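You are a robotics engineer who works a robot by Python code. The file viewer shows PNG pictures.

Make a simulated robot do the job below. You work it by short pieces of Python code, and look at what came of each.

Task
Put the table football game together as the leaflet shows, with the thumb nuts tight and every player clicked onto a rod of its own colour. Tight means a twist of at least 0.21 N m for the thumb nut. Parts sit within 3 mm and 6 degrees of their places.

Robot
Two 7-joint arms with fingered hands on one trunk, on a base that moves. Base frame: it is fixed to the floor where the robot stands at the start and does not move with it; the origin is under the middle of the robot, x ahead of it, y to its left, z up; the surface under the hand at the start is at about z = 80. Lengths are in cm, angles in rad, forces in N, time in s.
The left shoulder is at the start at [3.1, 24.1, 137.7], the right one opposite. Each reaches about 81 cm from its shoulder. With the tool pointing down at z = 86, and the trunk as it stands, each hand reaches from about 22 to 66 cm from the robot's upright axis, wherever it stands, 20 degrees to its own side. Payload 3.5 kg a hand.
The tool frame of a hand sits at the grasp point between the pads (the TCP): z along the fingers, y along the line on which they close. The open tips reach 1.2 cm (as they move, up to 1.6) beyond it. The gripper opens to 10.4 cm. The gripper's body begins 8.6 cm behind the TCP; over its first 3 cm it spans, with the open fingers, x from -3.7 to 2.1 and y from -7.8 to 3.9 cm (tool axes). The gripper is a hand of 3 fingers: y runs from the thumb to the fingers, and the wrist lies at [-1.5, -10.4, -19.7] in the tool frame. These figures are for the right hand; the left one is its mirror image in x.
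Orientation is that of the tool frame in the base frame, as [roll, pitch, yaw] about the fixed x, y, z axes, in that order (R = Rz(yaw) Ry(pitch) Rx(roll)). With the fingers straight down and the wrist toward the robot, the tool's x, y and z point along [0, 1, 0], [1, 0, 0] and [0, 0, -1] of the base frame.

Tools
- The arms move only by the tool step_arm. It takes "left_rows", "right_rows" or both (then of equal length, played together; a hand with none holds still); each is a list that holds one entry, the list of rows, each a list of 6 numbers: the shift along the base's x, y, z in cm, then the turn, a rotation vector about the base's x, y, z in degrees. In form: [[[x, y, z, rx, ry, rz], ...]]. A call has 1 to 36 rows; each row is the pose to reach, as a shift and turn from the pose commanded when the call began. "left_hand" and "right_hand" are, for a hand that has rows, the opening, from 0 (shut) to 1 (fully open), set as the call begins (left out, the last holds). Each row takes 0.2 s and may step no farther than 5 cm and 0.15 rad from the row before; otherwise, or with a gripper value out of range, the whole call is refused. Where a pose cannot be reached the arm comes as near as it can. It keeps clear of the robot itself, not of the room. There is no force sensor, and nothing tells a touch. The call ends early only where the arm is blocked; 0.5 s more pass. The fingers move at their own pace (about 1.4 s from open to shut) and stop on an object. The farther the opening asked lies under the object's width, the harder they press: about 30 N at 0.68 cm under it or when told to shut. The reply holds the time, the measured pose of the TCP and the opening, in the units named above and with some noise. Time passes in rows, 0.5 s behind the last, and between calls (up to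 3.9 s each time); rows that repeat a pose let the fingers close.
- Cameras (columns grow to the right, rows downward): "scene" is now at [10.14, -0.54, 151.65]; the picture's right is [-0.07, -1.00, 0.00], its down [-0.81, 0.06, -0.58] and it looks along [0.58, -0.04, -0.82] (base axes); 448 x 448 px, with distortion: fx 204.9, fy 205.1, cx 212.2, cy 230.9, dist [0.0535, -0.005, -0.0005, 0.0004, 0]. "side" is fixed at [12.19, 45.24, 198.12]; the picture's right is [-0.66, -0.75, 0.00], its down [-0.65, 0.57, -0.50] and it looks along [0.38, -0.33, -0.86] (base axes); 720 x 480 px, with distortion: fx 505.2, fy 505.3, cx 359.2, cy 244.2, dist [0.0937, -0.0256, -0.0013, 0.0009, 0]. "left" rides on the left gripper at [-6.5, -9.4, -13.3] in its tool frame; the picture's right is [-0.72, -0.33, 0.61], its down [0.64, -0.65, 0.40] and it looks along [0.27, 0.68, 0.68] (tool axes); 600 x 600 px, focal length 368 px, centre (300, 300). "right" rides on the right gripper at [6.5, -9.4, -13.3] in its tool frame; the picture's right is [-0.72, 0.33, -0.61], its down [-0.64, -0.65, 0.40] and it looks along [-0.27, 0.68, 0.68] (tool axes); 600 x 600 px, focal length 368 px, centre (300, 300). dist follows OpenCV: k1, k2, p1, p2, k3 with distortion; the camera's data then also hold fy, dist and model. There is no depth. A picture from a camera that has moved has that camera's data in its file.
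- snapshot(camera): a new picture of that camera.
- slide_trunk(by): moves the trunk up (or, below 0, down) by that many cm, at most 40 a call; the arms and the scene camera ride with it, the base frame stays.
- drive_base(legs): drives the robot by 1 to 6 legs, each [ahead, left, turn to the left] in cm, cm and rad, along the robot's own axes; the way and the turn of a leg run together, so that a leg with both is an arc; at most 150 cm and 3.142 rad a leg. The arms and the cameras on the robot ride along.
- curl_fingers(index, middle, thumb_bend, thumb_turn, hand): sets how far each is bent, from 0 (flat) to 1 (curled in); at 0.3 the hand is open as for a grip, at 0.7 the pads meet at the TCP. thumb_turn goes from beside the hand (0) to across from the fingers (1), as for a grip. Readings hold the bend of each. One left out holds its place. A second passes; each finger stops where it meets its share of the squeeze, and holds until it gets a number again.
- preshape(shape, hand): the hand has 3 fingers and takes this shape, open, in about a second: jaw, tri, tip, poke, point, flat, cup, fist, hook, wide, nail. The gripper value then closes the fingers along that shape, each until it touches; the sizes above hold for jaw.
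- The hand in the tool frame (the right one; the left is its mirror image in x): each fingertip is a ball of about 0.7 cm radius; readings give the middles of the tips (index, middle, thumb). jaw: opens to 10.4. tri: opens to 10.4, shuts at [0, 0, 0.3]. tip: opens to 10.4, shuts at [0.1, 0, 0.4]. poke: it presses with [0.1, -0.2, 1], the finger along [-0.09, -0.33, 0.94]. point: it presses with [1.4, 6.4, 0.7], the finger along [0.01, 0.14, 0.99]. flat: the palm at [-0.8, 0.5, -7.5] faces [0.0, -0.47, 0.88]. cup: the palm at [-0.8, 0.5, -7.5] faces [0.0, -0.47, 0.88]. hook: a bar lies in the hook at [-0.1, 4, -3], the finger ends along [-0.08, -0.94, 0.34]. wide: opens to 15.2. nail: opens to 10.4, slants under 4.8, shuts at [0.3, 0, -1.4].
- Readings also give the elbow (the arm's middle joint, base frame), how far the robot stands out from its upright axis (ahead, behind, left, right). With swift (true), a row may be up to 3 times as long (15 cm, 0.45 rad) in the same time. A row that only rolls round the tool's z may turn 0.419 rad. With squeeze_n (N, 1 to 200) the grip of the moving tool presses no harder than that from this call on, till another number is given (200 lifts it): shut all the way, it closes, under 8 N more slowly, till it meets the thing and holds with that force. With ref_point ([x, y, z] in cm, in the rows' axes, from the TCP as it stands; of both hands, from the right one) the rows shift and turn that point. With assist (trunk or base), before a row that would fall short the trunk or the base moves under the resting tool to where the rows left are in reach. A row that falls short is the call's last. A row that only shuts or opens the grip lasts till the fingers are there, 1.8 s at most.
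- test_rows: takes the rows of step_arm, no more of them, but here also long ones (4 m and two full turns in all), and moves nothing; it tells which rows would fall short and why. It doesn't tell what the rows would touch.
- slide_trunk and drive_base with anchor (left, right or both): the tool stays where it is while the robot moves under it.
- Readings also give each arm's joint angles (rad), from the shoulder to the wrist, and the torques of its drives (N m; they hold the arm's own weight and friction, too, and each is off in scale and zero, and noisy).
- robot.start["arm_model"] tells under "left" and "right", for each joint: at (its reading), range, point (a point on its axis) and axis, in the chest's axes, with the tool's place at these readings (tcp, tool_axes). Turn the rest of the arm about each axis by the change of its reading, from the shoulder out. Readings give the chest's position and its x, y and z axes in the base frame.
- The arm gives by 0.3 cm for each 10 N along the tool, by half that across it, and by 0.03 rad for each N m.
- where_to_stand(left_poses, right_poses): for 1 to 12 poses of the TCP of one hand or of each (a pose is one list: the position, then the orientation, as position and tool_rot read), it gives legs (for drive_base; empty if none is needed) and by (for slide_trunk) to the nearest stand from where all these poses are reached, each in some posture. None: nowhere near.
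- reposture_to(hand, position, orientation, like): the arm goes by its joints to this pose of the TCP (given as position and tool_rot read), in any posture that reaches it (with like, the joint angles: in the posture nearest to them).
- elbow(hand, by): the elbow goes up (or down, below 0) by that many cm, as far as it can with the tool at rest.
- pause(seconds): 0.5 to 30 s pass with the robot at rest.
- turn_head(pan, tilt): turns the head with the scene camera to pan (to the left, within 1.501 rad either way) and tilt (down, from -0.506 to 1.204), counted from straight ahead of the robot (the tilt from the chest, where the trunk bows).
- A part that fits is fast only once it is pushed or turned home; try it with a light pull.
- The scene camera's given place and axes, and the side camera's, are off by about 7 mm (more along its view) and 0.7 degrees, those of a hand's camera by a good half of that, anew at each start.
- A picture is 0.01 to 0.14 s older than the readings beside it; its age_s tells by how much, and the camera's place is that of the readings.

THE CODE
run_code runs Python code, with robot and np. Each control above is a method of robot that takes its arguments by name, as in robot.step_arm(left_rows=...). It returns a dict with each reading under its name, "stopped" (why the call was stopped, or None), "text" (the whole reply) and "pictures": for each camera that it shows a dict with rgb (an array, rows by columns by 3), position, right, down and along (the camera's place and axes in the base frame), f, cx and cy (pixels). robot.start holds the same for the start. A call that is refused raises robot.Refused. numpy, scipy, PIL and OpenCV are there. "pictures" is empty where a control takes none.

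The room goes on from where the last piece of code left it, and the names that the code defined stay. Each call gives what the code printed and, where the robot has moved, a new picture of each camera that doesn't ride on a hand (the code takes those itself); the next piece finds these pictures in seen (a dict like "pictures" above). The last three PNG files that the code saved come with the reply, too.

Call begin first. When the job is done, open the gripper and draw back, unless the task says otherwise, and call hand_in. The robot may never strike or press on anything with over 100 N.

Request:
begin()

```text
The code runs in /workdir/runs/start0.
time: 0.0
left_position: [49.28, 17.78, 123.1]
left_tool_rot: [3.141, -0.001, 1.57]
left_gripper_width: 10.36
left_shape: jaw
left_bend: [0.3, 0.3, 0.3, 0.97]
left_fingertips: [[-0.57, 5.72, 0.39], [1.14, 5.9, 0.37], [0.04, -5.95, 0.18]]
left_joint angles: [0.937, 0.38, -0.485, 1.991, 0.503, -2.007, 0.648]
left_joint torques: [12.19, 0.09, 2.3, 2.93, -0.47, 0.27, 0.03]
left_elbow: [26.8, 34.04, 122.18]
right_position: [42.14, -17.95, 113.63]
right_tool_rot: [3.14, 0.001, 1.571]
right_gripper_width: 10.38
right_shape: jaw
right_bend: [0.3, 0.3, 0.3, 0.97]
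right_fingertips: [[0.62, 5.74, 0.25], [-1.04, 5.95, 0.44], [0.01, -5.82, 0.26]]
right_joint angles: [0.421, 0.145, -0.265, 2.286, 0.075, -1.998, 0.325]
right_joint torques: [9.23, -0.23, 1.46, 2.75, -0.15, 0.56, 0.09]
right_elbow: [16.62, -27.47, 111.07]
trunk travel left (down, up): [-47.2, 28.2]
robot x, y, heading: [0.18, -0.09, 0.002]
stands out: [56.9, 24.0, 40.9, 33.4]
chest position: [1.08, 0.03, 137.72]
chest axes: [[0.9995, 0.0, -0.0312], [0.0, 1.0, 0.0], [0.0312, 0.0, 0.9995]]
head pan, tilt: [-0.07, 0.955]
at 0 s; pictures: scene, side
```

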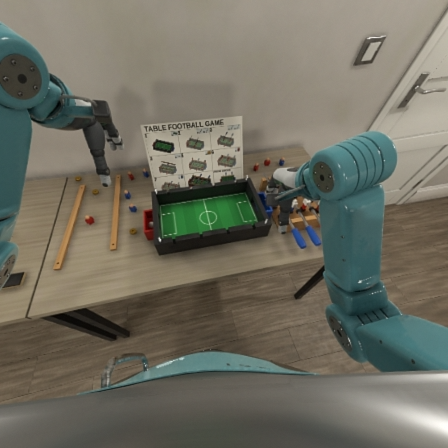

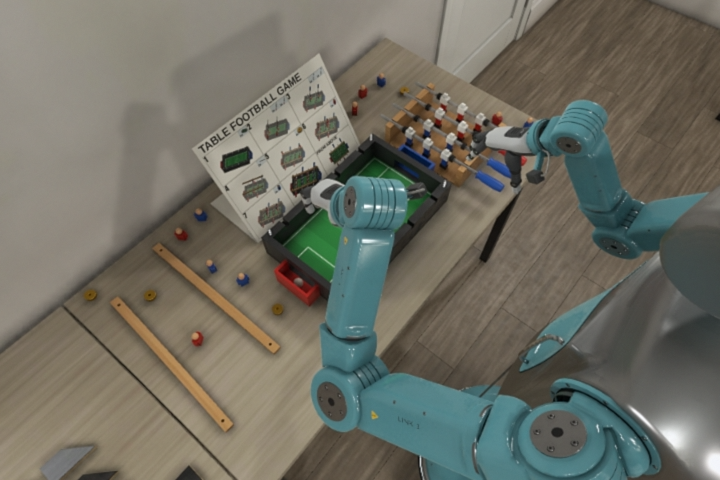

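```python
from PIL import Image
import cv2, json
print(robot.start.keys())
print(robot.start['arm_model'])
for c in ['left','right']:
    r=robot.snapshot(camera=c)
    p=r['pictures'][c]
    print({k:v for k,v in p.items() if k!='rgb'})
    Image.fromarray(p['rgb']).save(f'{c}.png')
for c,p in robot.start['pictures'].items():
    print(c,{k:v for k,v in p.items() if k!='rgb'})
```

```text
dict_keys(['stopped', 'text', 'time', 'left_position', 'left_tool_rot', 'left_gripper_width', 'left_shape', 'left_bend', 'left_fingertips', 'left_joint angles', 'left_joint torques', 'left_elbow', 'right_position', 'right_tool_rot', 'right_gripper_width', 'right_shape', 'right_bend', 'right_fingertips', 'right_joint angles', 'right_joint torques', 'right_elbow', 'trunk travel left (down, up)', 'robot x, y, heading', 'stands out', 'chest position', 'chest axes', 'head pan, tilt', 'pictures', 'arm_model'])
{'left': {'at': [0.93742, 0.38013, -0.48468, 1.99125, 0.50318, -2.00643, 0.64682], 'range': [[-1.15192, 2.96706], [-0.40143, 2.56563], [-2.56563, 2.56563], [0.03491, 2.51327], [-2.86234, 2.86234], [-2.00713, 2.00713], [-3.00197, 3.00197]], 'point': [[2.0, 17.35, 0.0], [2.0, 24.05, 0.0], [8.77, 27.41, -4.97], [26.48, 34.0, -14.82], [31.89, 29.6, -8.58], [37.56, 19.25, 6.23], [41.01, 19.25, 1.94]], 'axis': [[0.0, -1.0, 0.0], [0.5918, 0.0, 0.8061], [-0.7486, -0.371, 0.5496], [-0.0111, -0.8217, -0.5698], [-0.2997, 0.5464, -0.7821], [-0.4697, -0.798, -0.3776], [-0.6264, -0.0001, 0.7795]], 'slides': [False, False, False, False, False, False, False], 'tcp': [48.62, 17.74, -13.16], 'tool_axes': [[-0.0001, 1.0, 0.0], [0.9995, 0.0001, 0.0312], [0.0312, 0.0, -0.9995]]}, 'right': {'at': [0.42132, 0.14486, -0.26546, 2.28551, 0.07522, -1.99927, 0.32533], 'range': [[-1.15192, 2.96706], [-0.40143, 2.56563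], [-2.56563, 2.56563], [0.03491, 2.51327], [-2.86234, 2.86234], [-2.00713, 2.00713], [-3.00197, 3.00197]], 'point': [[2.0, -17.35, 0.0], [2.0, -24.05, 0.0], [5.66, -25.36, -8.17], [16.78, -27.66, -26.2], [23.01, -24.89, -19.79], [30.8, -19.39, -3.43], [34.25, -19.39, -7.72]], 'axis': [[0.0, -1.0, 0.0], [-0.9126, 0.0, -0.4089], [0.4046, -0.1443, -0.903], [0.1825, -0.9549, 0.2344], [0.4115, 0.2907, 0.8638], [0.2491, -0.9476, 0.2002], [0.6265, 0.0001, -0.7794]], 'slides': [False, False, False, False, False, False, False], 'tcp': [41.86, -17.88, -22.82], 'tool_axes': [[0.0, 1.0, 0.0001], [0.9995, 0.0, 0.0313], [0.0313, 0.0001, -0.9995]]}}
{'position': array([ 39.86,  11.27, 136.25]), 'right': array([-0.3245, -0.7191, -0.6145]), 'down': array([-0.6528,  0.6404, -0.4046]), 'along': array([ 0.6845,  0.2699, -0.6772]), 'f': 368.2, 'cx': 300.0, 'cy': 300.0, 'age_s': 0.102}
{'position': array([ 32.8 , -11.33, 126.93]), 'right': array([ 0.3253, -0.7202,  0.6128]), 'down': array([-0.6531, -0.6397, -0.4051]), 'along': array([ 0.6837, -0.2684, -0.6785]), 'f': 368.2, 'cx': 300.0, 'cy': 300.0, 'age_s': 0.1}
scene {'position': array([ 10.14,  -0.54, 151.65]), 'right': array([-0.0704, -0.9975,  0.    ]), 'down': array([-0.8143,  0.0575, -0.5777]), 'along': array([ 0.5762, -0.0407, -0.8163]), 'f': 204.9, 'cx': 212.2, 'cy': 230.9, 'fy': 205.1, 'dist': array([ 0.0535, -0.005 , -0.0005,  0.0004,  0.    ]), 'model': 'radial', 'age_s': 0.091}
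right {'position': array([ 32.8 , -11.33, 126.93]), 'right': array([ 0.3253, -0.7202,  0.6128]), 'down': array([-0.6531, -0.6397, -0.4051]), 'along': array([ 0.6837, -0.2684, -0.6785]), 'f': 368.2, 'cx': 300.0, 'cy': 300.0, 'age_s': 0.1}
left {'position': array([ 39.86,  11.27, 136.25]), 'right': array([-0.3245, -0.7191, -0.6145]), 'down': array([-0.6528,  0.6404, -0.4046]), 'along': array([ 0.6845,  0.2699, -0.6772]), 'f': 368.2, 'cx': 300.0, 'cy': 300.0, 'age_s': 0.102}
side {'position': array([ 12.19,  45.24, 198.12]), 'right': array([-0.6643, -0.7475,  0.    ]), 'down': array([-0.6462,  0.5743, -0.5026]), 'along': array([ 0.3756, -0.3338, -0.8645]), 'f': 505.2, 'cx': 359.2, 'cy': 244.2, 'fy': 505.3, 'dist': array([ 0.0937, -0.0256, -0.0013,  0.0009,  0.    ]), 'model': 'radial', 'age_s': 0.106}
at 0 s; pictures: left.png, right.png
```

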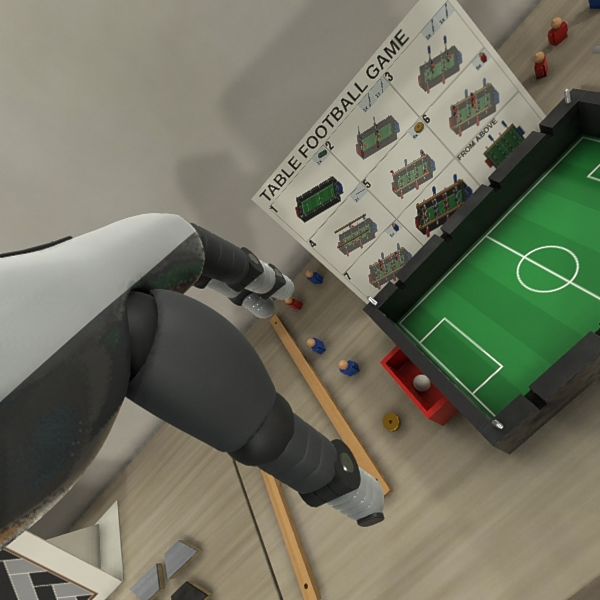

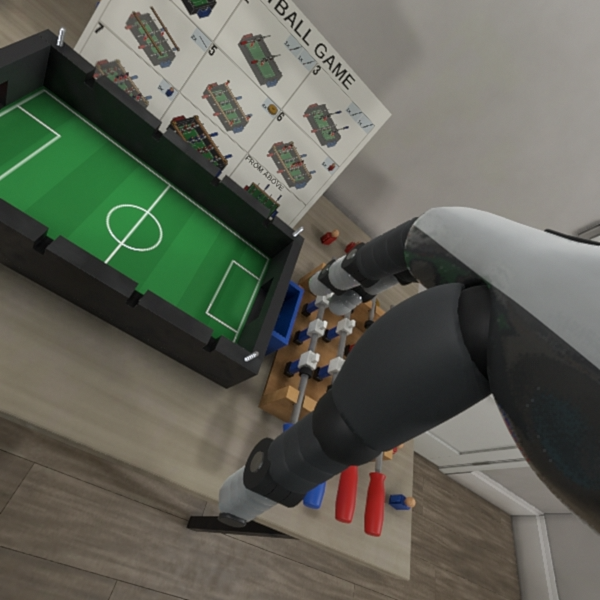

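```python
helpers = r'''
import numpy as np, cv2
from PIL import Image, ImageDraw
from scipy.spatial.transform import Rotation as Rot, Slerp
np.set_printoptions(precision=3, suppress=True, linewidth=160)
ST={}
def upd(r):
    for k,v in r.items():
        if k not in ('pictures',): ST[k]=v
    return r
def eul(R): return Rot.from_matrix(R).as_euler('xyz')
def mat(e): return Rot.from_euler('xyz',e).as_matrix()
def pose(h):
    return np.array(ST[h+'_position'],float), mat(ST[h+'_tool_rot'])
def Rax(axis,deg):
    a=np.array(axis,float); a/=np.linalg.norm(a)
    return Rot.from_rotvec(a*np.radians(deg)).as_matrix()
RD=np.array([[0,1,0],[1,0,0],[0,0,-1.]]).T
def Kd(p):
    K=np.array([[p['f'],0,p['cx']],[0,p.get('fy',p['f']),p['cy']],[0,0,1.]])
    d=np.array(p.get('dist',np.zeros(5)),float)
    return K,d
def Rc(p): return np.array([p['right'],p['down'],p['along']],float)
def ray(p,u,v):
    K,d=Kd(p)
    n=cv2.undistortPoints(np.array([[[u,v]]],float),K,d).ravel()
    w=Rc(p).T@np.array([n[0],n[1],1.]); return w/np.linalg.norm(w)
def hit(p,u,v,z):
    w=ray(p,u,v); o=np.array(p['position'],float)
    return o+w*(z-o[2])/w[2]
def hitpl(p,u,v,p0,n):
    w=ray(p,u,v); o=np.array(p['position'],float); n=np.array(n,float)
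    return o+w*((np.array(p0)-o)@n)/(w@n)
def proj(p,P):
    K,d=Kd(p); P=np.atleast_2d(np.array(P,float))
    Q=(P-np.array(p['position']))@Rc(p).T
    uv,_=cv2.projectPoints(Q.reshape(-1,1,3),np.zeros(3),np.zeros(3),K,d)
    return uv.reshape(-1,2)
def tri(obs):
    A=np.zeros((3,3));b=np.zeros(3)
    for p,u,v in obs:
        w=ray(p,u,v);M=np.eye(3)-np.outer(w,w);A+=M;b+=M@np.array(p['position'])
    X=np.linalg.solve(A,b)
    return X,[np.round(proj(p,X)[0]-[u,v],1) for p,u,v in obs]
PICS={}
def snap(c,name=None,save=True):
    r=robot.snapshot(camera=c); upd(r); p=r['pictures'][c]
    p['state']={k:v for k,v in r.items() if k not in('pictures','text')}
    name=name or c
    PICS[name]=p
    if save: Image.fromarray(p['rgb']).save(f'{name}.png')
    return p
def crop(p,box,scale=3,name='crop',grid=20,pts=None):
    img=Image.fromarray(p['rgb'] if isinstance(p,dict) else p)
    x0,y0,x1,y1=box
    im=img.crop(box).resize((int((x1-x0)*scale),int((y1-y0)*scale)),Image.BICUBIC)
    d=ImageDraw.Draw(im)
    if grid:
        for x in range(int(np.ceil(x0/grid))*grid,x1,grid):
            X=(x-x0+.5)*scale; d.line([(X,0),(X,6)],fill=(255,255,0)); d.text((X+2,6),str(x),fill=(255,255,0))
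        for y in range(int(np.ceil(y0/grid))*grid,y1,grid):
            Y=(y-y0+.5)*scale; d.line([(0,Y),(6,Y)],fill=(255,255,0)); d.text((8,Y-5),str(y),fill=(255,255,0))
    if pts is not None:
        for (u,v) in pts:
            X=(u-x0+.5)*scale;Y=(v-y0+.5)*scale
            d.line([(X-4,Y),(X+4,Y)],fill=(255,0,255));d.line([(X,Y-4),(X,Y+4)],fill=(255,0,255))
    im.save(name+'.png'); return im
CMD={}
def show(h=None):
    for hh in ([h] if h else ['left','right']):
        print(hh,ST[hh+'_position'],ST[hh+'_tool_rot'],'w',ST[hh+'_gripper_width'],'q',ST[hh+'_joint angles'],'el',ST[hh+'_elbow'])
'''
open('helpers.py','w').write(helpers)
exec(helpers)
upd(robot.start)
S=robot.start['pictures']
print('leaflet top corners')
print(tri([(S['scene'],142,126),(S['side'],193,150),(S['left'],251,200)]))
print(tri([(S['scene'],242,116),(S['side'],319,55),(S['right'],391,112)]))
print('studs')
print(tri([(S['left'],371,300),(S['right'],63,30),(S['side'],268,231)]))
print(tri([(S['left'],568,91),(S['right'],301,229)]))
print('center',tri([(S['left'],548,268),(S['right'],134,227),(S['scene'],208,217)]))
print('nut',tri([(S['left'],391,421),(S['side'],278,310),(S['scene'],133,232)]))
crop(S['side'],(180,30,540,270),3,'a')
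crop(S['left'],(240,0,560,320),3,'b')
```

```text
leaflet top corners
(array([ 95.793,  22.398, 106.776]), [array([-0.8,  0.4]), array([-0.5,  2.1]), array([ 0.7, -5. ])])
(array([100.911, -19.398, 107.262]), [array([-0.8, -0.5]), array([-0.5,  1.9]), array([3.4, 2. ])])
studs
(array([75.546, 18.606, 91.805]), [array([-2.9, -4. ]), array([-1.6,  1.4]), array([1. , 1.8])])
(array([ 81.52 , -20.132,  90.841]), [array([-0. , -0.7]), array([-0.6,  0.2])])
center (array([66.027, -2.384, 83.226]), [array([ 1.1, -0.1]), array([0.8, 1.4]), array([-0.7, -0.3])])
nut (array([61.39 , 28.186, 82.447]), [array([0.9, 1.5]), array([-0.2,  1.7]), array([ 0.7, -1.4])])
at 0 s; pictures: a.png, b.png
```

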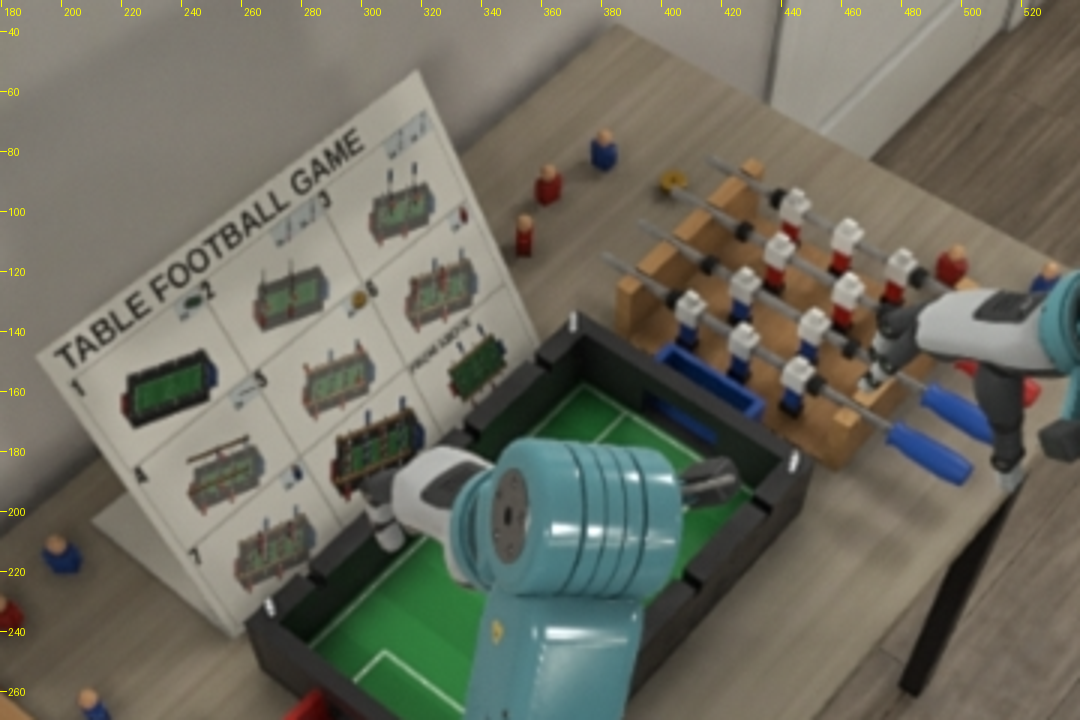

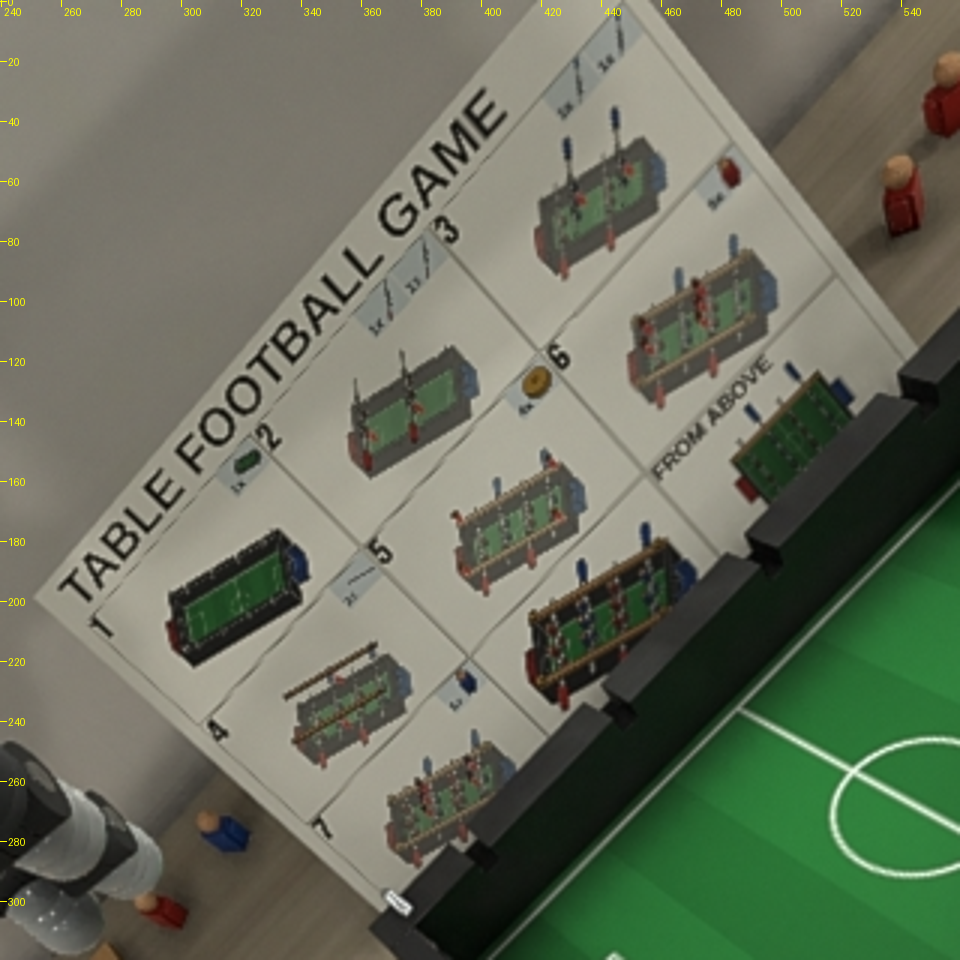

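```python
h2 = r'''
def sync(h=None):
    for hh in ([h] if h else ['left','right']):
        CMD[hh]=pose(hh)
def mkrows(h,wps,step=3.5,rstep=0.11,start=None,hold=0):
    """wps: list of (P,R); rows relative to the commanded pose"""
    P0,R0=start if start is not None else CMD[h]
    out=[];Pa,Ra=P0,R0
    for wp in wps:
        Pb,Rb=np.array(wp[0],float),wp[1]
        st=wp[2] if len(wp)>2 else step
        if Rb is None: Rb=Ra
        rv=Rot.from_matrix(Rb@Ra.T).as_rotvec()
        n=int(max(1,np.ceil(np.linalg.norm(Pb-Pa)/st-1e-6),np.ceil(np.linalg.norm(rv)/rstep-1e-6)))
        for i in range(1,n+1):
            t=i/n
            out.append((Pa+(Pb-Pa)*t,Rot.from_rotvec(rv*t).as_matrix()@Ra))
        Pa,Ra=Pb,Rb
    out+= [out[-1]]*hold
    return out
def rel(h,poses):
    P0,R0=CMD[h]
    return [[float(x) for x in list(P-P0)+list(np.degrees(Rot.from_matrix(R@R0.T).as_rotvec()))] for P,R in poses]
def err(h):
    P,R=pose(h);Pc,Rc_=CMD[h]
    return P-Pc,np.degrees(Rot.from_matrix(R@Rc_.T).as_rotvec())
def play(h,poses,grip=None,sq=None,verbose=True,**kw):
    r=None
    for i in range(0,len(poses),36):
        ch=poses[i:i+36]
        a={h+'_rows':[rel(h,ch)]}
        if grip is not None and i==0: a[h+'_hand']=float(grip)
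        if sq is not None: a['squeeze_n']=sq
        a.update(kw)
        r=upd(robot.step_arm(**a))
        CMD[h]=ch[-1]
        if r['stopped']:
            print('STOPPED',r['stopped']); print('  err',*err(h)); sync(h); break
    if verbose:
        e=err(h); print(h,'at',np.array(ST[h+'_position']),'err',e[0].round(2),e[1].round(1),'w',ST[h+'_gripper_width'],'q',np.round(ST[h+'_joint angles'],2),'t',ST['time'])
    return r
def go(h,P=None,R=None,grip=None,step=3.5,rstep=0.11,hold=0,sq=None,**kw):
    if P is None: P=CMD[h][0]
    return play(h,mkrows(h,[(P,R)],step,rstep,hold=hold),grip,sq,**kw)
def path(h,wps,grip=None,step=3.5,rstep=0.11,hold=0,sq=None,**kw):
    return play(h,mkrows(h,wps,step,rstep,hold=hold),grip,sq,**kw)
def by(h,d,**kw): return go(h,CMD[h][0]+np.array(d,float),None,**kw)
def grip(h,g,sq=None,n=2,**kw): return play(h,[CMD[h]]*n,g,sq,**kw)
def test(h,wps,step=5,rstep=0.15):
    ps=mkrows(h,wps,step,rstep)
    if len(ps)>36:
        idx=np.linspace(0,len(ps)-1,36).round().astype(int); ps=[ps[i] for i in idx]
    r=robot.test_rows(**{h+'_rows':[rel(h,ps)]}); return r['text']
def pl(P,R): return [float(x) for x in list(P)+list(eul(R))]
'''
open('h2.py','w').write(h2); exec(h2); sync()
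sc=S['scene']
for uv in [(30,317),(180,288),(322,258),(303,148),(62,177)]:
    print(uv,hit(sc,*uv,81.5))
print('legs floor',hit(sc,128,335,0),hit(sc,296,297,0),hit(S['side'],484,260,0))
print(test('left',[([77,5,104],RD)]))
r=robot.where_to_stand(left_poses=[pl([77,5,104],RD),pl([80,18,92],RD)],right_poses=[pl([82,-20,92],RD),pl([58,-22,92],RD)]); print(r['text'])
```

```text
(30, 317) [30.737 55.196 81.5  ]
(180, 288) [36.119  8.89  81.5  ]
(322, 258) [ 44.211 -44.555  81.5  ]
(303, 148) [113.905 -59.952  81.5  ]
(62, 177) [97.626 68.223 81.5  ]
legs floor [37.523 53.019  0.   ] [ 53.94  -64.948   0.   ] [ 55.493 -67.176   0.   ]
left hand would fall short: row 6, 7, 8 (row 6: the arm is stretched; short by 0.7 cm and 0.0 rad; no clear posture reaches the last pose from here; it does with the base 10.0 cm ahead and 0.0 to the left and the trunk moved by -15.0; with assist the robot looks for a place from which the rows are in reach)
left fingertips at the last pose, as now bent (base frame): [[82.8, 4.4, 103.7], [82.9, 6.1, 103.6], [71.1, 5.0, 103.8]]
legs: [[22.5, 0.0, 0.0]]
by: -10.0
at 0 s; pictures: scene, side
```

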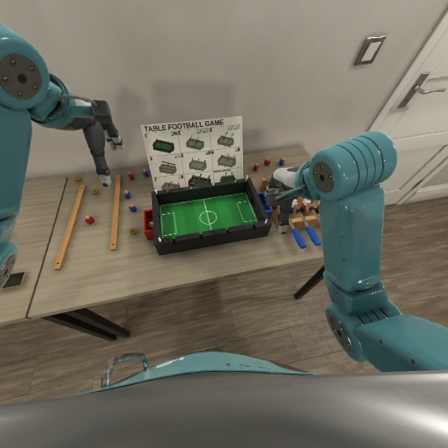

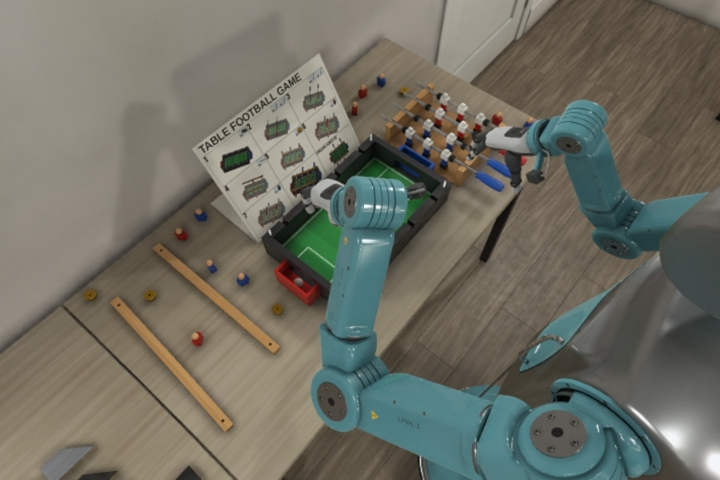

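```python
r=upd(robot.drive_base(legs=[[12,0.5,0.14]])); print(r['text']); sync()
```

```text
time: 1.6
left_position: [58.28, 25.9, 122.95]
left_tool_rot: [-3.138, 0.001, 1.714]
left_gripper_width: 10.36
left_shape: jaw
left_bend: [0.3, 0.3, 0.3, 0.97]
left_fingertips: [[-0.57, 5.72, 0.39], [1.14, 5.9, 0.37], [0.04, -5.95, 0.18]]
left_joint angles: [0.937, 0.38, -0.485, 1.991, 0.503, -2.007, 0.648]
left_joint torques: [11.89, 0.16, 2.22, 2.81, -0.39, 0.31, 0.02]
left_elbow: [33.86, 38.55, 122.09]
right_position: [56.37, -10.41, 113.53]
right_tool_rot: [-3.14, 0.0, 1.712]
right_gripper_width: 10.38
right_shape: jaw
right_bend: [0.3, 0.3, 0.3, 0.97]
right_fingertips: [[0.62, 5.74, 0.25], [-1.04, 5.95, 0.44], [0.01, -5.82, 0.26]]
right_joint angles: [0.421, 0.145, -0.265, 2.286, 0.075, -1.998, 0.325]
right_joint torques: [9.23, 0.07, 1.51, 2.63, -0.09, 0.49, 0.05]
right_elbow: [32.54, -23.47, 110.95]
trunk travel left (down, up): [-47.2, 28.2]
robot x, y, heading: [12.21, 1.09, 0.14]
stands out: [57.1, 24.0, 40.9, 33.4]
chest position: [13.16, 1.4, 137.75]
chest axes: [[0.9895, 0.1411, -0.0324], [-0.1412, 0.99, 0.0], [0.0321, 0.0046, 0.9995]]
head pan, tilt: [-0.07, 0.955]
at 2 s; pictures: scene, side
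```

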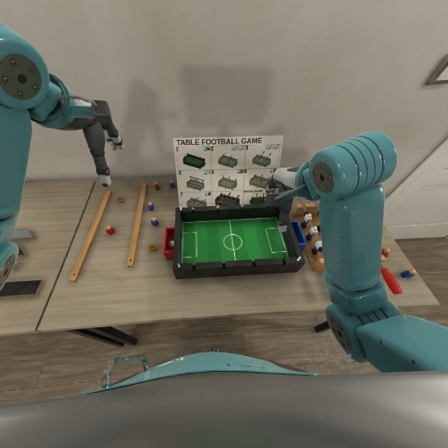

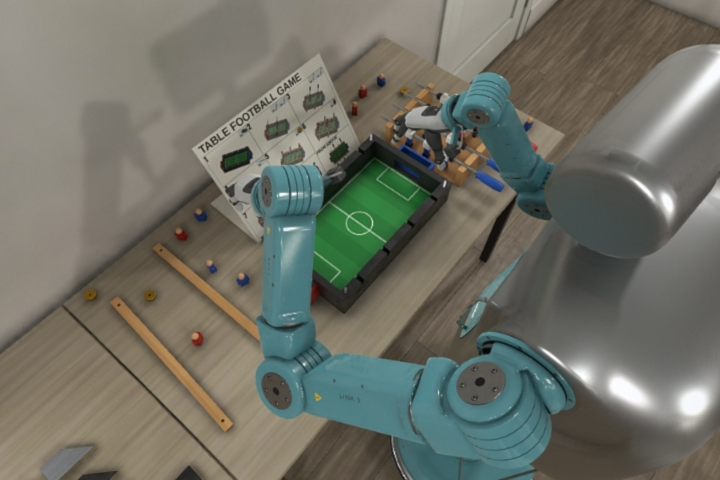

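```python
def Rz(d): return Rax([0,0,1],d)
R1=Rz(-10)@RD
print(test('left',[([76,14,108],R1)]))
print(test('left',[([76,14,108],R1),([78,2,103],R1)]))
```

```text
every row is in reach
left fingertips at the last pose, as now bent (base frame): [[81.5, 12.3, 107.8], [81.9, 14.0, 107.7], [70.1, 15.0, 107.9]]
left hand would fall short: row 8, 9 (row 8: the arm is stretched; short by 2.2 cm and 0.0 rad; the last pose is in reach with the trunk moved by -15.0 cm; with assist the robot looks for a place from which the rows are in reach)
left fingertips at the last pose, as now bent (base frame): [[83.5, 0.3, 102.8], [83.9, 2.0, 102.7], [72.1, 3.0, 102.9]]
at 2 s; pictures: scene, side
```

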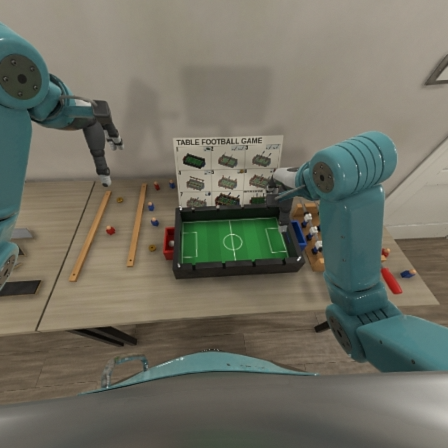

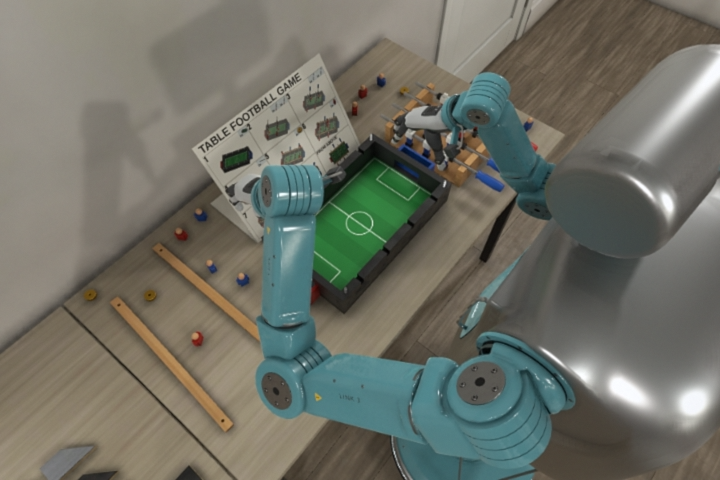

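```python
go('right',[55,-25,116],Rz(8)@RD)
go('left',[76,20,106],R1,grip=0.3)
p=snap('left','L1')
print(ST['text'])
```

```text
right at [ 54.86 -24.9  115.93] err [-0.14  0.1  -0.07] [-0.   0.   0.2] w 10.38 q [ 0.27  0.68  0.11  2.38  0.7  -1.86  0.43] t 3.0
left at [ 75.77  20.08 106.26] err [-0.23  0.08  0.26] [-0.2 -0.1  0.1] w 2.88 q [ 1.08  0.07 -0.68  0.82  0.54 -1.06  0.13] t 5.1
taken
at 5 s; pictures: scene, side, L1.png
```

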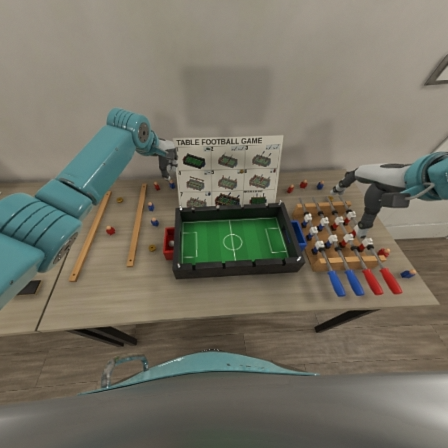

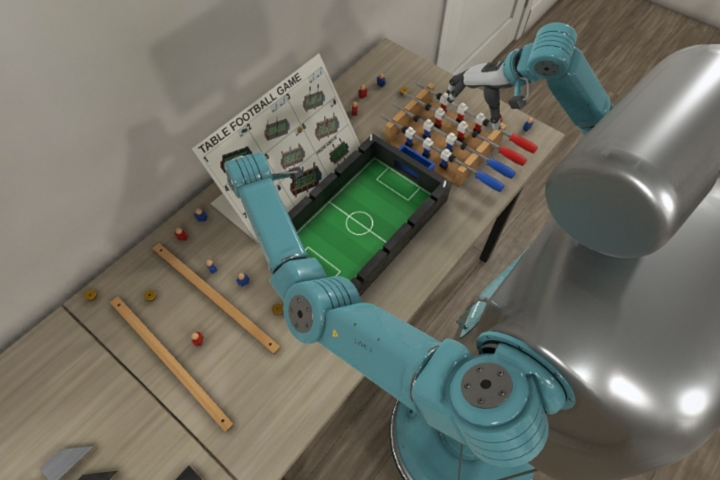

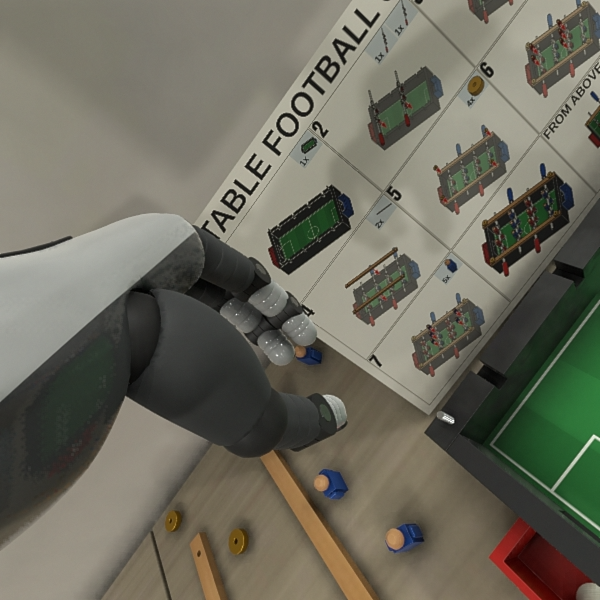

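```python
go('left',[72,20,116],R1)
go('right',[55,-25,121],Rz(8)@RD)
r=upd(robot.slide_trunk(by=-10)); print(r['text']); sync()
```

```text
left at [ 71.96  20.09 116.14] err [-0.04  0.09  0.14] [-0.3 -0.2  0.2] w 2.89 q [ 1.09  0.2  -0.67  1.26  0.58 -1.41  0.28] t 6.3
right at [ 54.76 -24.93 121.13] err [-0.24  0.07  0.13] [-0.1  0.   0.1] w 10.38 q [ 0.46  0.85  0.02  2.38  0.9  -1.9   0.6 ] t 7.1
time: 8.9
left_position: [72.02, 19.85, 106.18]
left_tool_rot: [3.138, 0.004, 1.397]
left_gripper_width: 2.89
left_shape: jaw
left_bend: [0.58, 0.58, 0.59, 1.0]
left_fingertips: [[-0.55, 2.29, 0.49], [1.14, 2.23, 0.48], [-0.01, -2.28, 0.3]]
left_joint angles: [1.052, 0.141, -0.534, 1.361, 0.463, -1.511, 0.229]
left_joint torques: [14.74, -1.75, 2.09, 4.41, -0.26, 0.52, 0.08]
left_elbow: [38.41, 32.39, 113.06]
right_position: [54.87, -24.9, 111.02]
right_tool_rot: [-3.141, 0.002, 1.712]
right_gripper_width: 10.38
right_shape: jaw
right_bend: [0.3, 0.3, 0.3, 0.97]
right_fingertips: [[0.62, 5.74, 0.25], [-1.04, 5.95, 0.44], [0.01, -5.82, 0.26]]
right_joint angles: [0.438, 1.068, 0.0, 2.431, 1.021, -1.738, 0.738]
right_joint torques: [6.19, 7.06, 4.69, 0.12, -0.46, 0.56, 0.02]
right_elbow: [31.3, -47.06, 114.93]
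trunk travel left (down, up): [-37.2, 38.2]
robot x, y, heading: [12.25, 1.09, 0.14]
stands out: [68.4, 24.0, 33.8, 58.2]
chest position: [14.74, 1.61, 127.69]
chest axes: [[0.987, 0.141, -0.0773], [-0.1414, 0.99, 0.0], [0.0765, 0.0109, 0.997]]
head pan, tilt: [-0.07, 0.955]
at 9 s; pictures: scene, side
```

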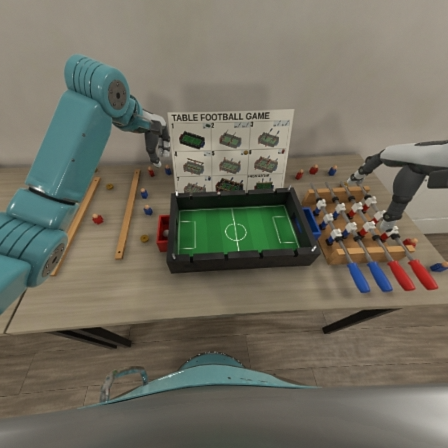

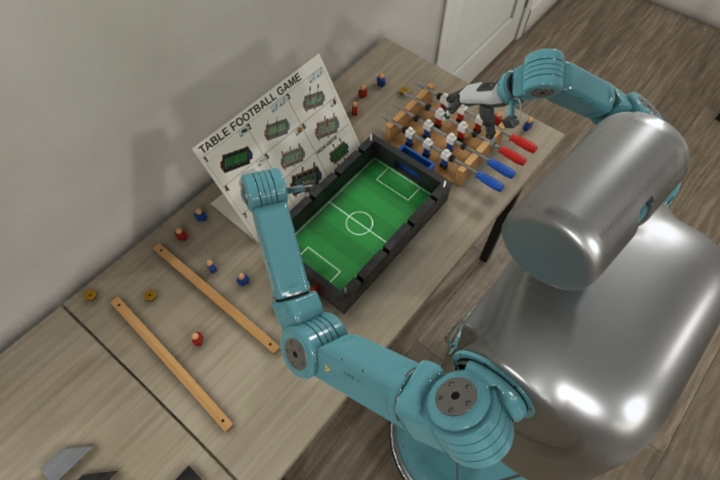

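```python
R1=Rz(-15)@RD
print(test('left',[([82,12,104],R1)]))
go('left',[82,12,104],R1,grip=0.05)
p=snap('left','L2')
```

```text
left hand would fall short: row 3 (row 3: the arm is stretched; short by 1.8 cm and 0.017 rad; the last pose is in reach with the trunk moved by -10.0 cm; with assist the robot looks for a place from which the rows are in reach)
left fingertips at the last pose, as now bent (base frame): [[83.9, 10.9, 103.5], [84.4, 12.6, 103.5], [79.6, 12.7, 103.6]]
left at [ 80.53  13.13 104.17] err [-1.47  1.13  0.17] [ 0.3 -0.   0.5] w 0.82 q [ 1.51 -0.24 -0.6   0.19  0.59 -0.95 -0.06] t 10.3
at 10 s; pictures: scene, side, L2.png
```

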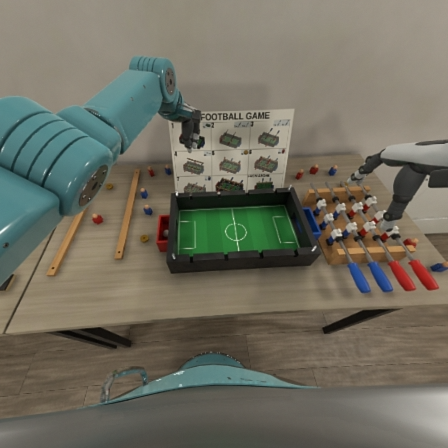

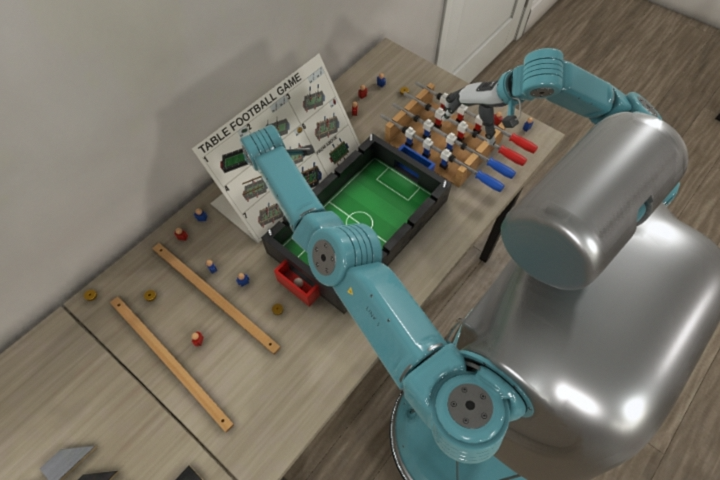

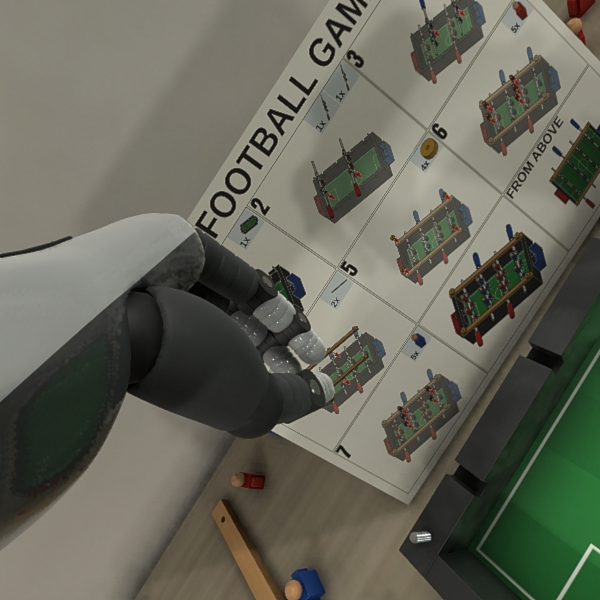

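```python
sync('left')
BL,e=tri([(PICS['L1'],431,415),(PICS['L2'],410,504),(S['side'],257,242)]);print(BL,e)
TL=np.array([95.8,22.4,106.8]);TR=np.array([100.9,-19.4,107.2])
ex=(TR-TL)/np.linalg.norm(TR-TL); ey=BL-TL; ey-=ex*(ey@ex); print(np.linalg.norm(ey)); ey/=np.linalg.norm(ey)
def rect(p,O,ex,ey,x0,x1,y0,y1,res,name,grid=0):
    xs=np.arange(x0,x1,1/res);ys=np.arange(y0,y1,1/res)
    X,Y=np.meshgrid(xs,ys);P=O+X[...,None]*ex+Y[...,None]*ey
    Q=(P-np.array(p['position']))@Rc(p).T
    K,d=Kd(p); xn=Q[...,0]/Q[...,2];yn=Q[...,1]/Q[...,2]; r2=xn*xn+yn*yn
    k=1+d[0]*r2+d[1]*r2*r2
    xd=xn*k+2*d[2]*xn*yn+d[3]*(r2+2*xn*xn); yd=yn*k+d[2]*(r2+2*yn*yn)+2*d[3]*xn*yn
    u=K[0,0]*xd+K[0,2];v=K[1,1]*yd+K[1,2]; u[Q[...,2]<=0]=-10
    im=cv2.remap(p['rgb'],u.astype('f4'),v.astype('f4'),cv2.INTER_CUBIC)
    I=Image.fromarray(im)
    if grid:
        d_=ImageDraw.Draw(I,'RGBA')
        for x in np.arange(np.ceil(x0/grid)*grid,x1,grid):
            d_.line([((x-x0)*res,0),((x-x0)*res,I.size[1])],fill=(255,255,0,60)); d_.text(((x-x0)*res+2,2),f'{x:g}',fill=(255,255,0))
        for y in np.arange(np.ceil(y0/grid)*grid,y1,grid):
            d_.line([(0,(y-y0)*res),(I.size[0],(y-y0)*res)],fill=(255,255,0,60)); d_.text((2,(y-y0)*res+2),f'{y:g}',fill=(255,255,0))
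    if name: I.save(name+'.png')
    return np.array(I)
rect(PICS['L2'],TL,ex,ey,0,42,2,31,34,'a');
```

```text
[80.003 20.415 82.948] [array([-1.7, -5.4]), array([-3.5,  2.7]), array([1.5, 1.4])]
28.677070394036974
at 10 s; pictures: a.png
```

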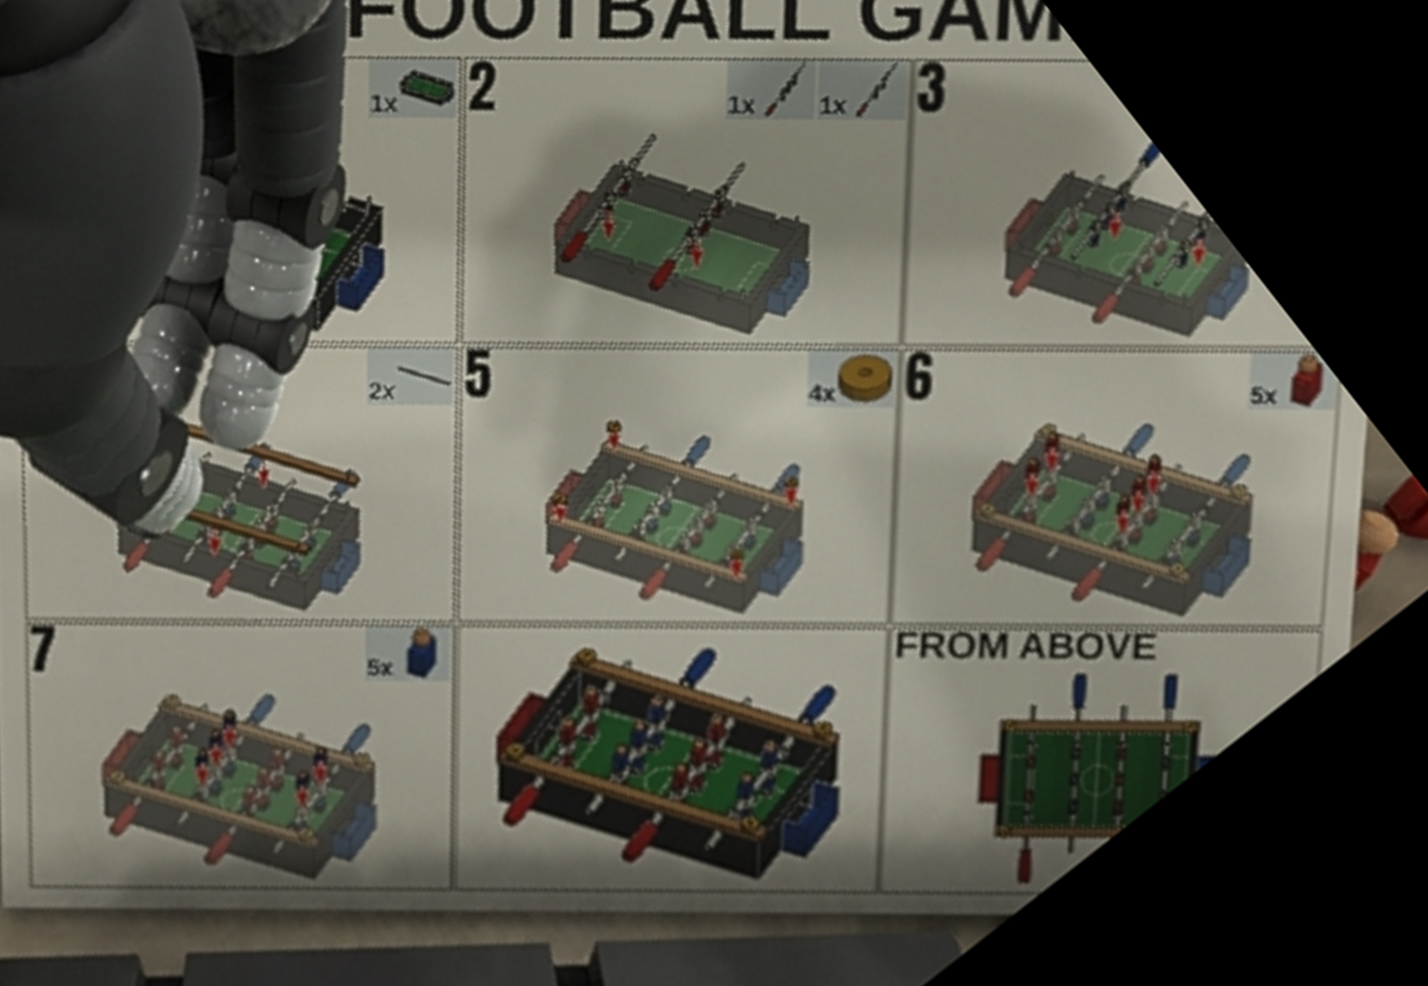

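```python
go('left',[64,32,108],Rz(8)@RD)
R2=Rz(25)@RD
print(test('right',[([81,-14,103],R2)]))
go('right',[81,-14,103],R2,grip=0.05)
p=snap('right','R1')
rect(PICS['R1'],TL,ex,ey,0,42,2,31,34,'a');
```

```text
left at [ 64.03  32.05 108.08] err [0.03 0.05 0.08] [ 0.1 -0.3  0.2] w 0.68 q [ 0.99  0.6  -0.61  1.8   0.64 -1.66  0.63] t 12.9
every row is in reach
right fingertips at the last pose, as now bent (base frame): [[86.0, -11.1, 102.8], [86.8, -12.6, 102.7], [75.6, -16.6, 102.9]]
right at [ 80.81 -14.1  103.12] err [-0.19 -0.1   0.12] [-0.1 -0.2  0.1] w 0.46 q [ 1.12  0.44 -0.59  1.12  0.77 -1.27  0.  ] t 15.2
at 15 s; pictures: scene, side, R1.png, a.png
```

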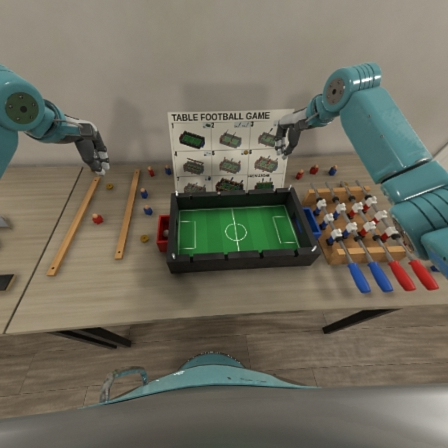

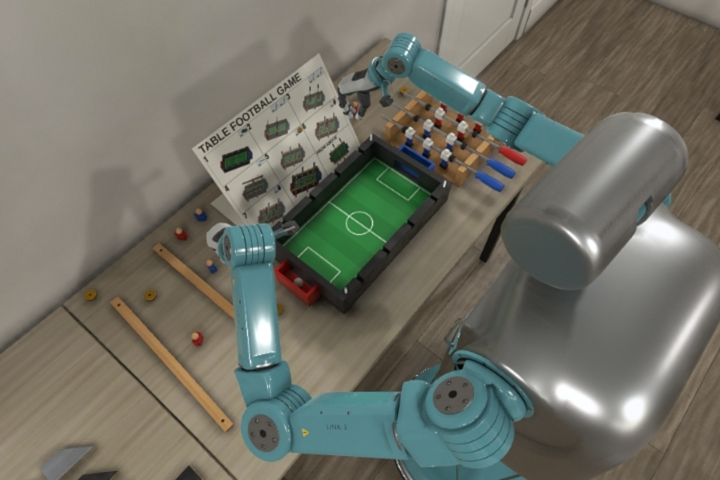

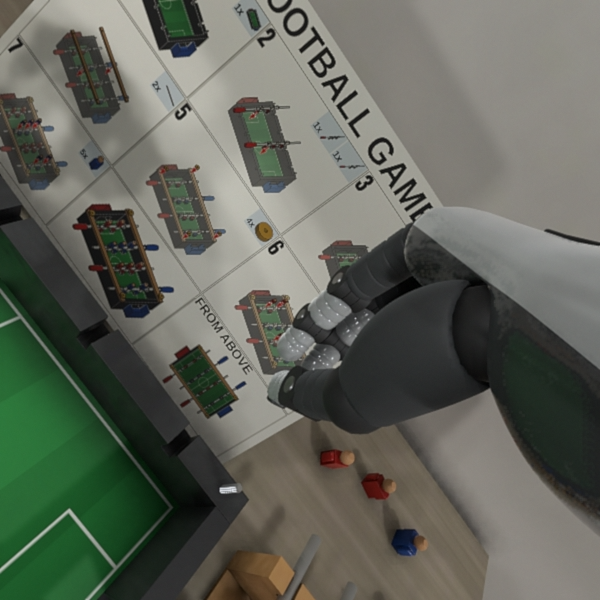

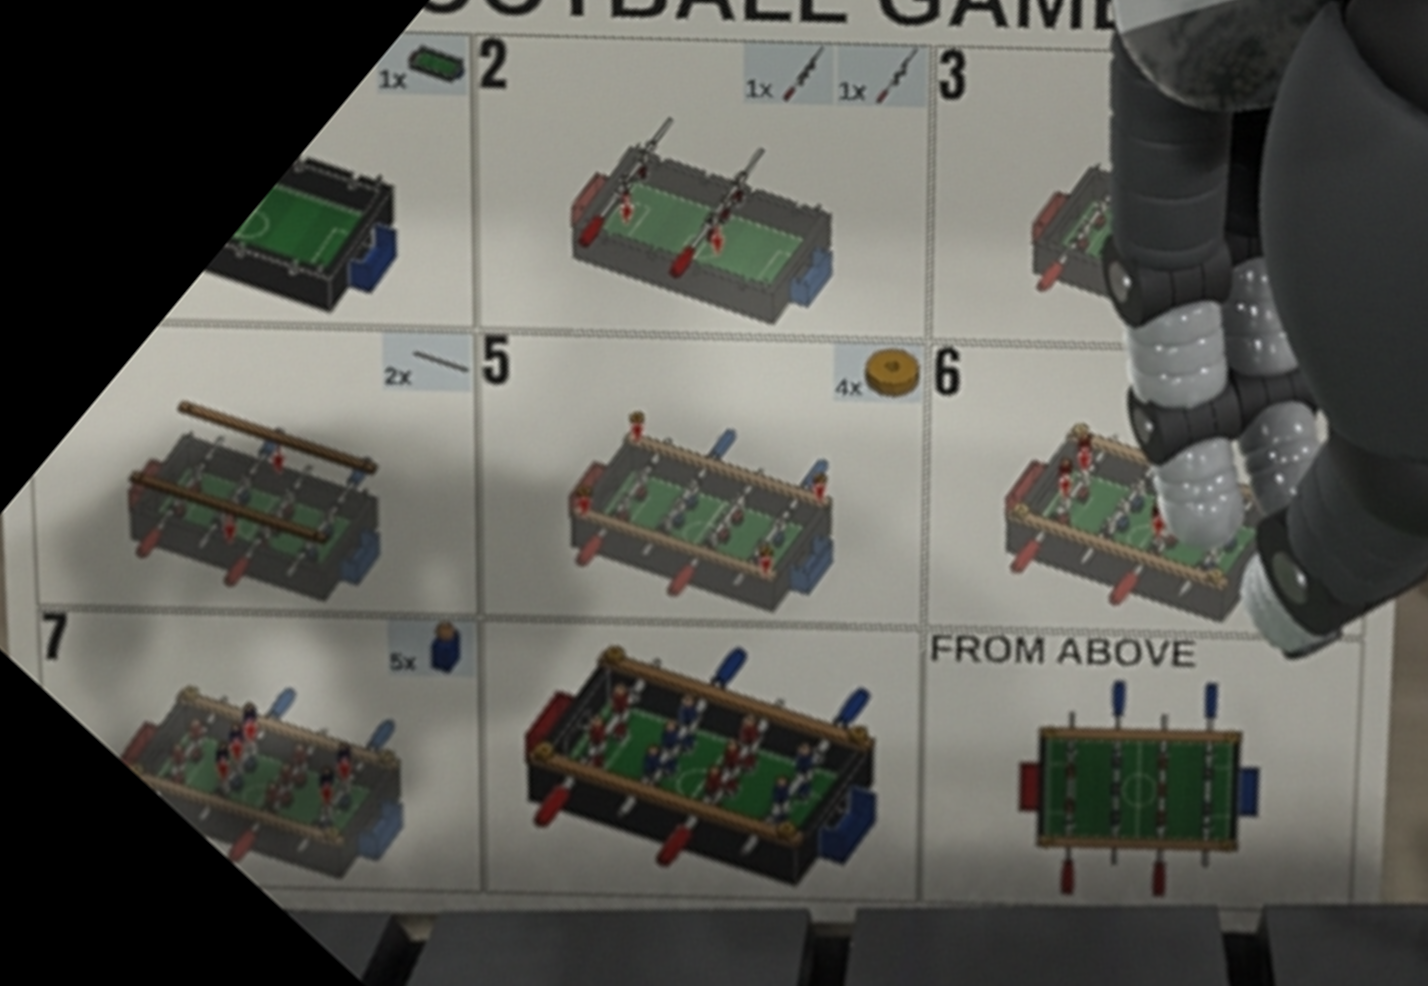

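```python
CAM0={}
for h in ['left','right']:
    p=S[h]; P=np.array(robot.start[h+'_position']);R=mat(robot.start[h+'_tool_rot'])
    print(h,R.T@(p['position']-P),Rc(p)@R)
for h,n in [('left','L1'),('left','L2'),('right','R1')]:
    p=PICS[n]; P=np.array(p['state'][h+'_position']);R=mat(p['state'][h+'_tool_rot'])
    print(h,R.T@(p['position']-P),Rc(p)@R)
    CAM0[h]=(R.T@(p['position']-P),Rc(p)@R)
def lookpose(h,T,dist,R,uv):
    t,C=CAM0[h]
    d=C.T@np.array([(uv[0]-300)/368.2,(uv[1]-300)/368.2,1]); d/=np.linalg.norm(d)
    return np.array(T)-R@(t+d*dist)
Ra=Rz(8)@RD
P=lookpose('right',[70,-38,88],33,Ra,(190,300));print(P)
go('right',[72,-22,108],Ra)
print(test('right',[(P,Ra)]))
```

```text
left [ -6.504  -9.407 -13.162] [[-0.72  -0.324  0.614]
 [ 0.639 -0.654  0.405]
 [ 0.27   0.684  0.678]]
right [  6.609  -9.317 -13.321] [[-0.721  0.326 -0.612]
 [-0.639 -0.654  0.405]
 [-0.268  0.683  0.68 ]]
Traceback (most recent call last):
  File "code11", line 7, in <module>
    p=PICS[n]; P=np.array(p['state'][h+'_position']);R=mat(p['state'][h+'_tool_rot'])
                          ~~~~~~~~~~^^^^^^^^^^^^^^^
KeyError: 'left_position'
at 15 s; pictures: none, as the robot has not moved
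```

```python
def orth(M):
    U,_,V=np.linalg.svd(M);return U@V
CAM0['left']=(np.array([-6.5,-9.4,-13.3]),orth(np.array([[-0.721,-0.325,0.613],[0.639,-0.654,0.405],[0.269,0.6835,0.679]])))
CAM0['right']=(np.array([6.5,-9.4,-13.3]),orth(np.array([[-0.721,0.325,-0.613],[-0.639,-0.654,0.405],[-0.269,0.6835,0.679]])))
for i in range(4):
    r=robot.snapshot(camera='right');p=r['pictures']['right'];print(r.keys(),p['position'],p['along'],p['right'])
def lookpose(h,T,dist,R,uv):
    t,C=CAM0[h]
    d=C.T@np.array([(uv[0]-300)/368.2,(uv[1]-300)/368.2,1]); d/=np.linalg.norm(d)
    return np.array(T)-R@(t+d*dist)
Ra=Rz(8)@RD
P=lookpose('right',[70,-38,88],33,Ra,(190,300));print(P)
go('right',[72,-22,108],Ra)
print(test('right',[(P,Ra)]))
```

```text
dict_keys(['stopped', 'text', 'taken', 'pictures']) [ 69.45 -12.27 116.46] [ 0.735  0.041 -0.677] [ 0.597 -0.514  0.617]
dict_keys(['stopped', 'text', 'taken', 'pictures']) [ 69.45 -12.27 116.46] [ 0.735  0.041 -0.677] [ 0.597 -0.514  0.617]
dict_keys(['stopped', 'text', 'taken', 'pictures']) [ 69.45 -12.27 116.46] [ 0.735  0.041 -0.677] [ 0.597 -0.514  0.617]
dict_keys(['stopped', 'text', 'taken', 'pictures']) [ 69.45 -12.27 116.46] [ 0.735  0.041 -0.677] [ 0.597 -0.514  0.617]
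[ 61.62  -44.026 101.949]
right at [ 71.91 -22.11 108.08] err [-0.09 -0.11  0.08] [ 0.1 -0.1 -0.1] w 0.41 q [ 0.9   0.73 -0.44  1.74  0.74 -1.58  0.44] t 16.5
every row is in reach
right fingertips at the last pose, as now bent (base frame): [[62.5, -43.4, 101.6], [62.7, -45.1, 101.6], [60.5, -44.3, 101.7]]
at 17 s; pictures: scene, side
```

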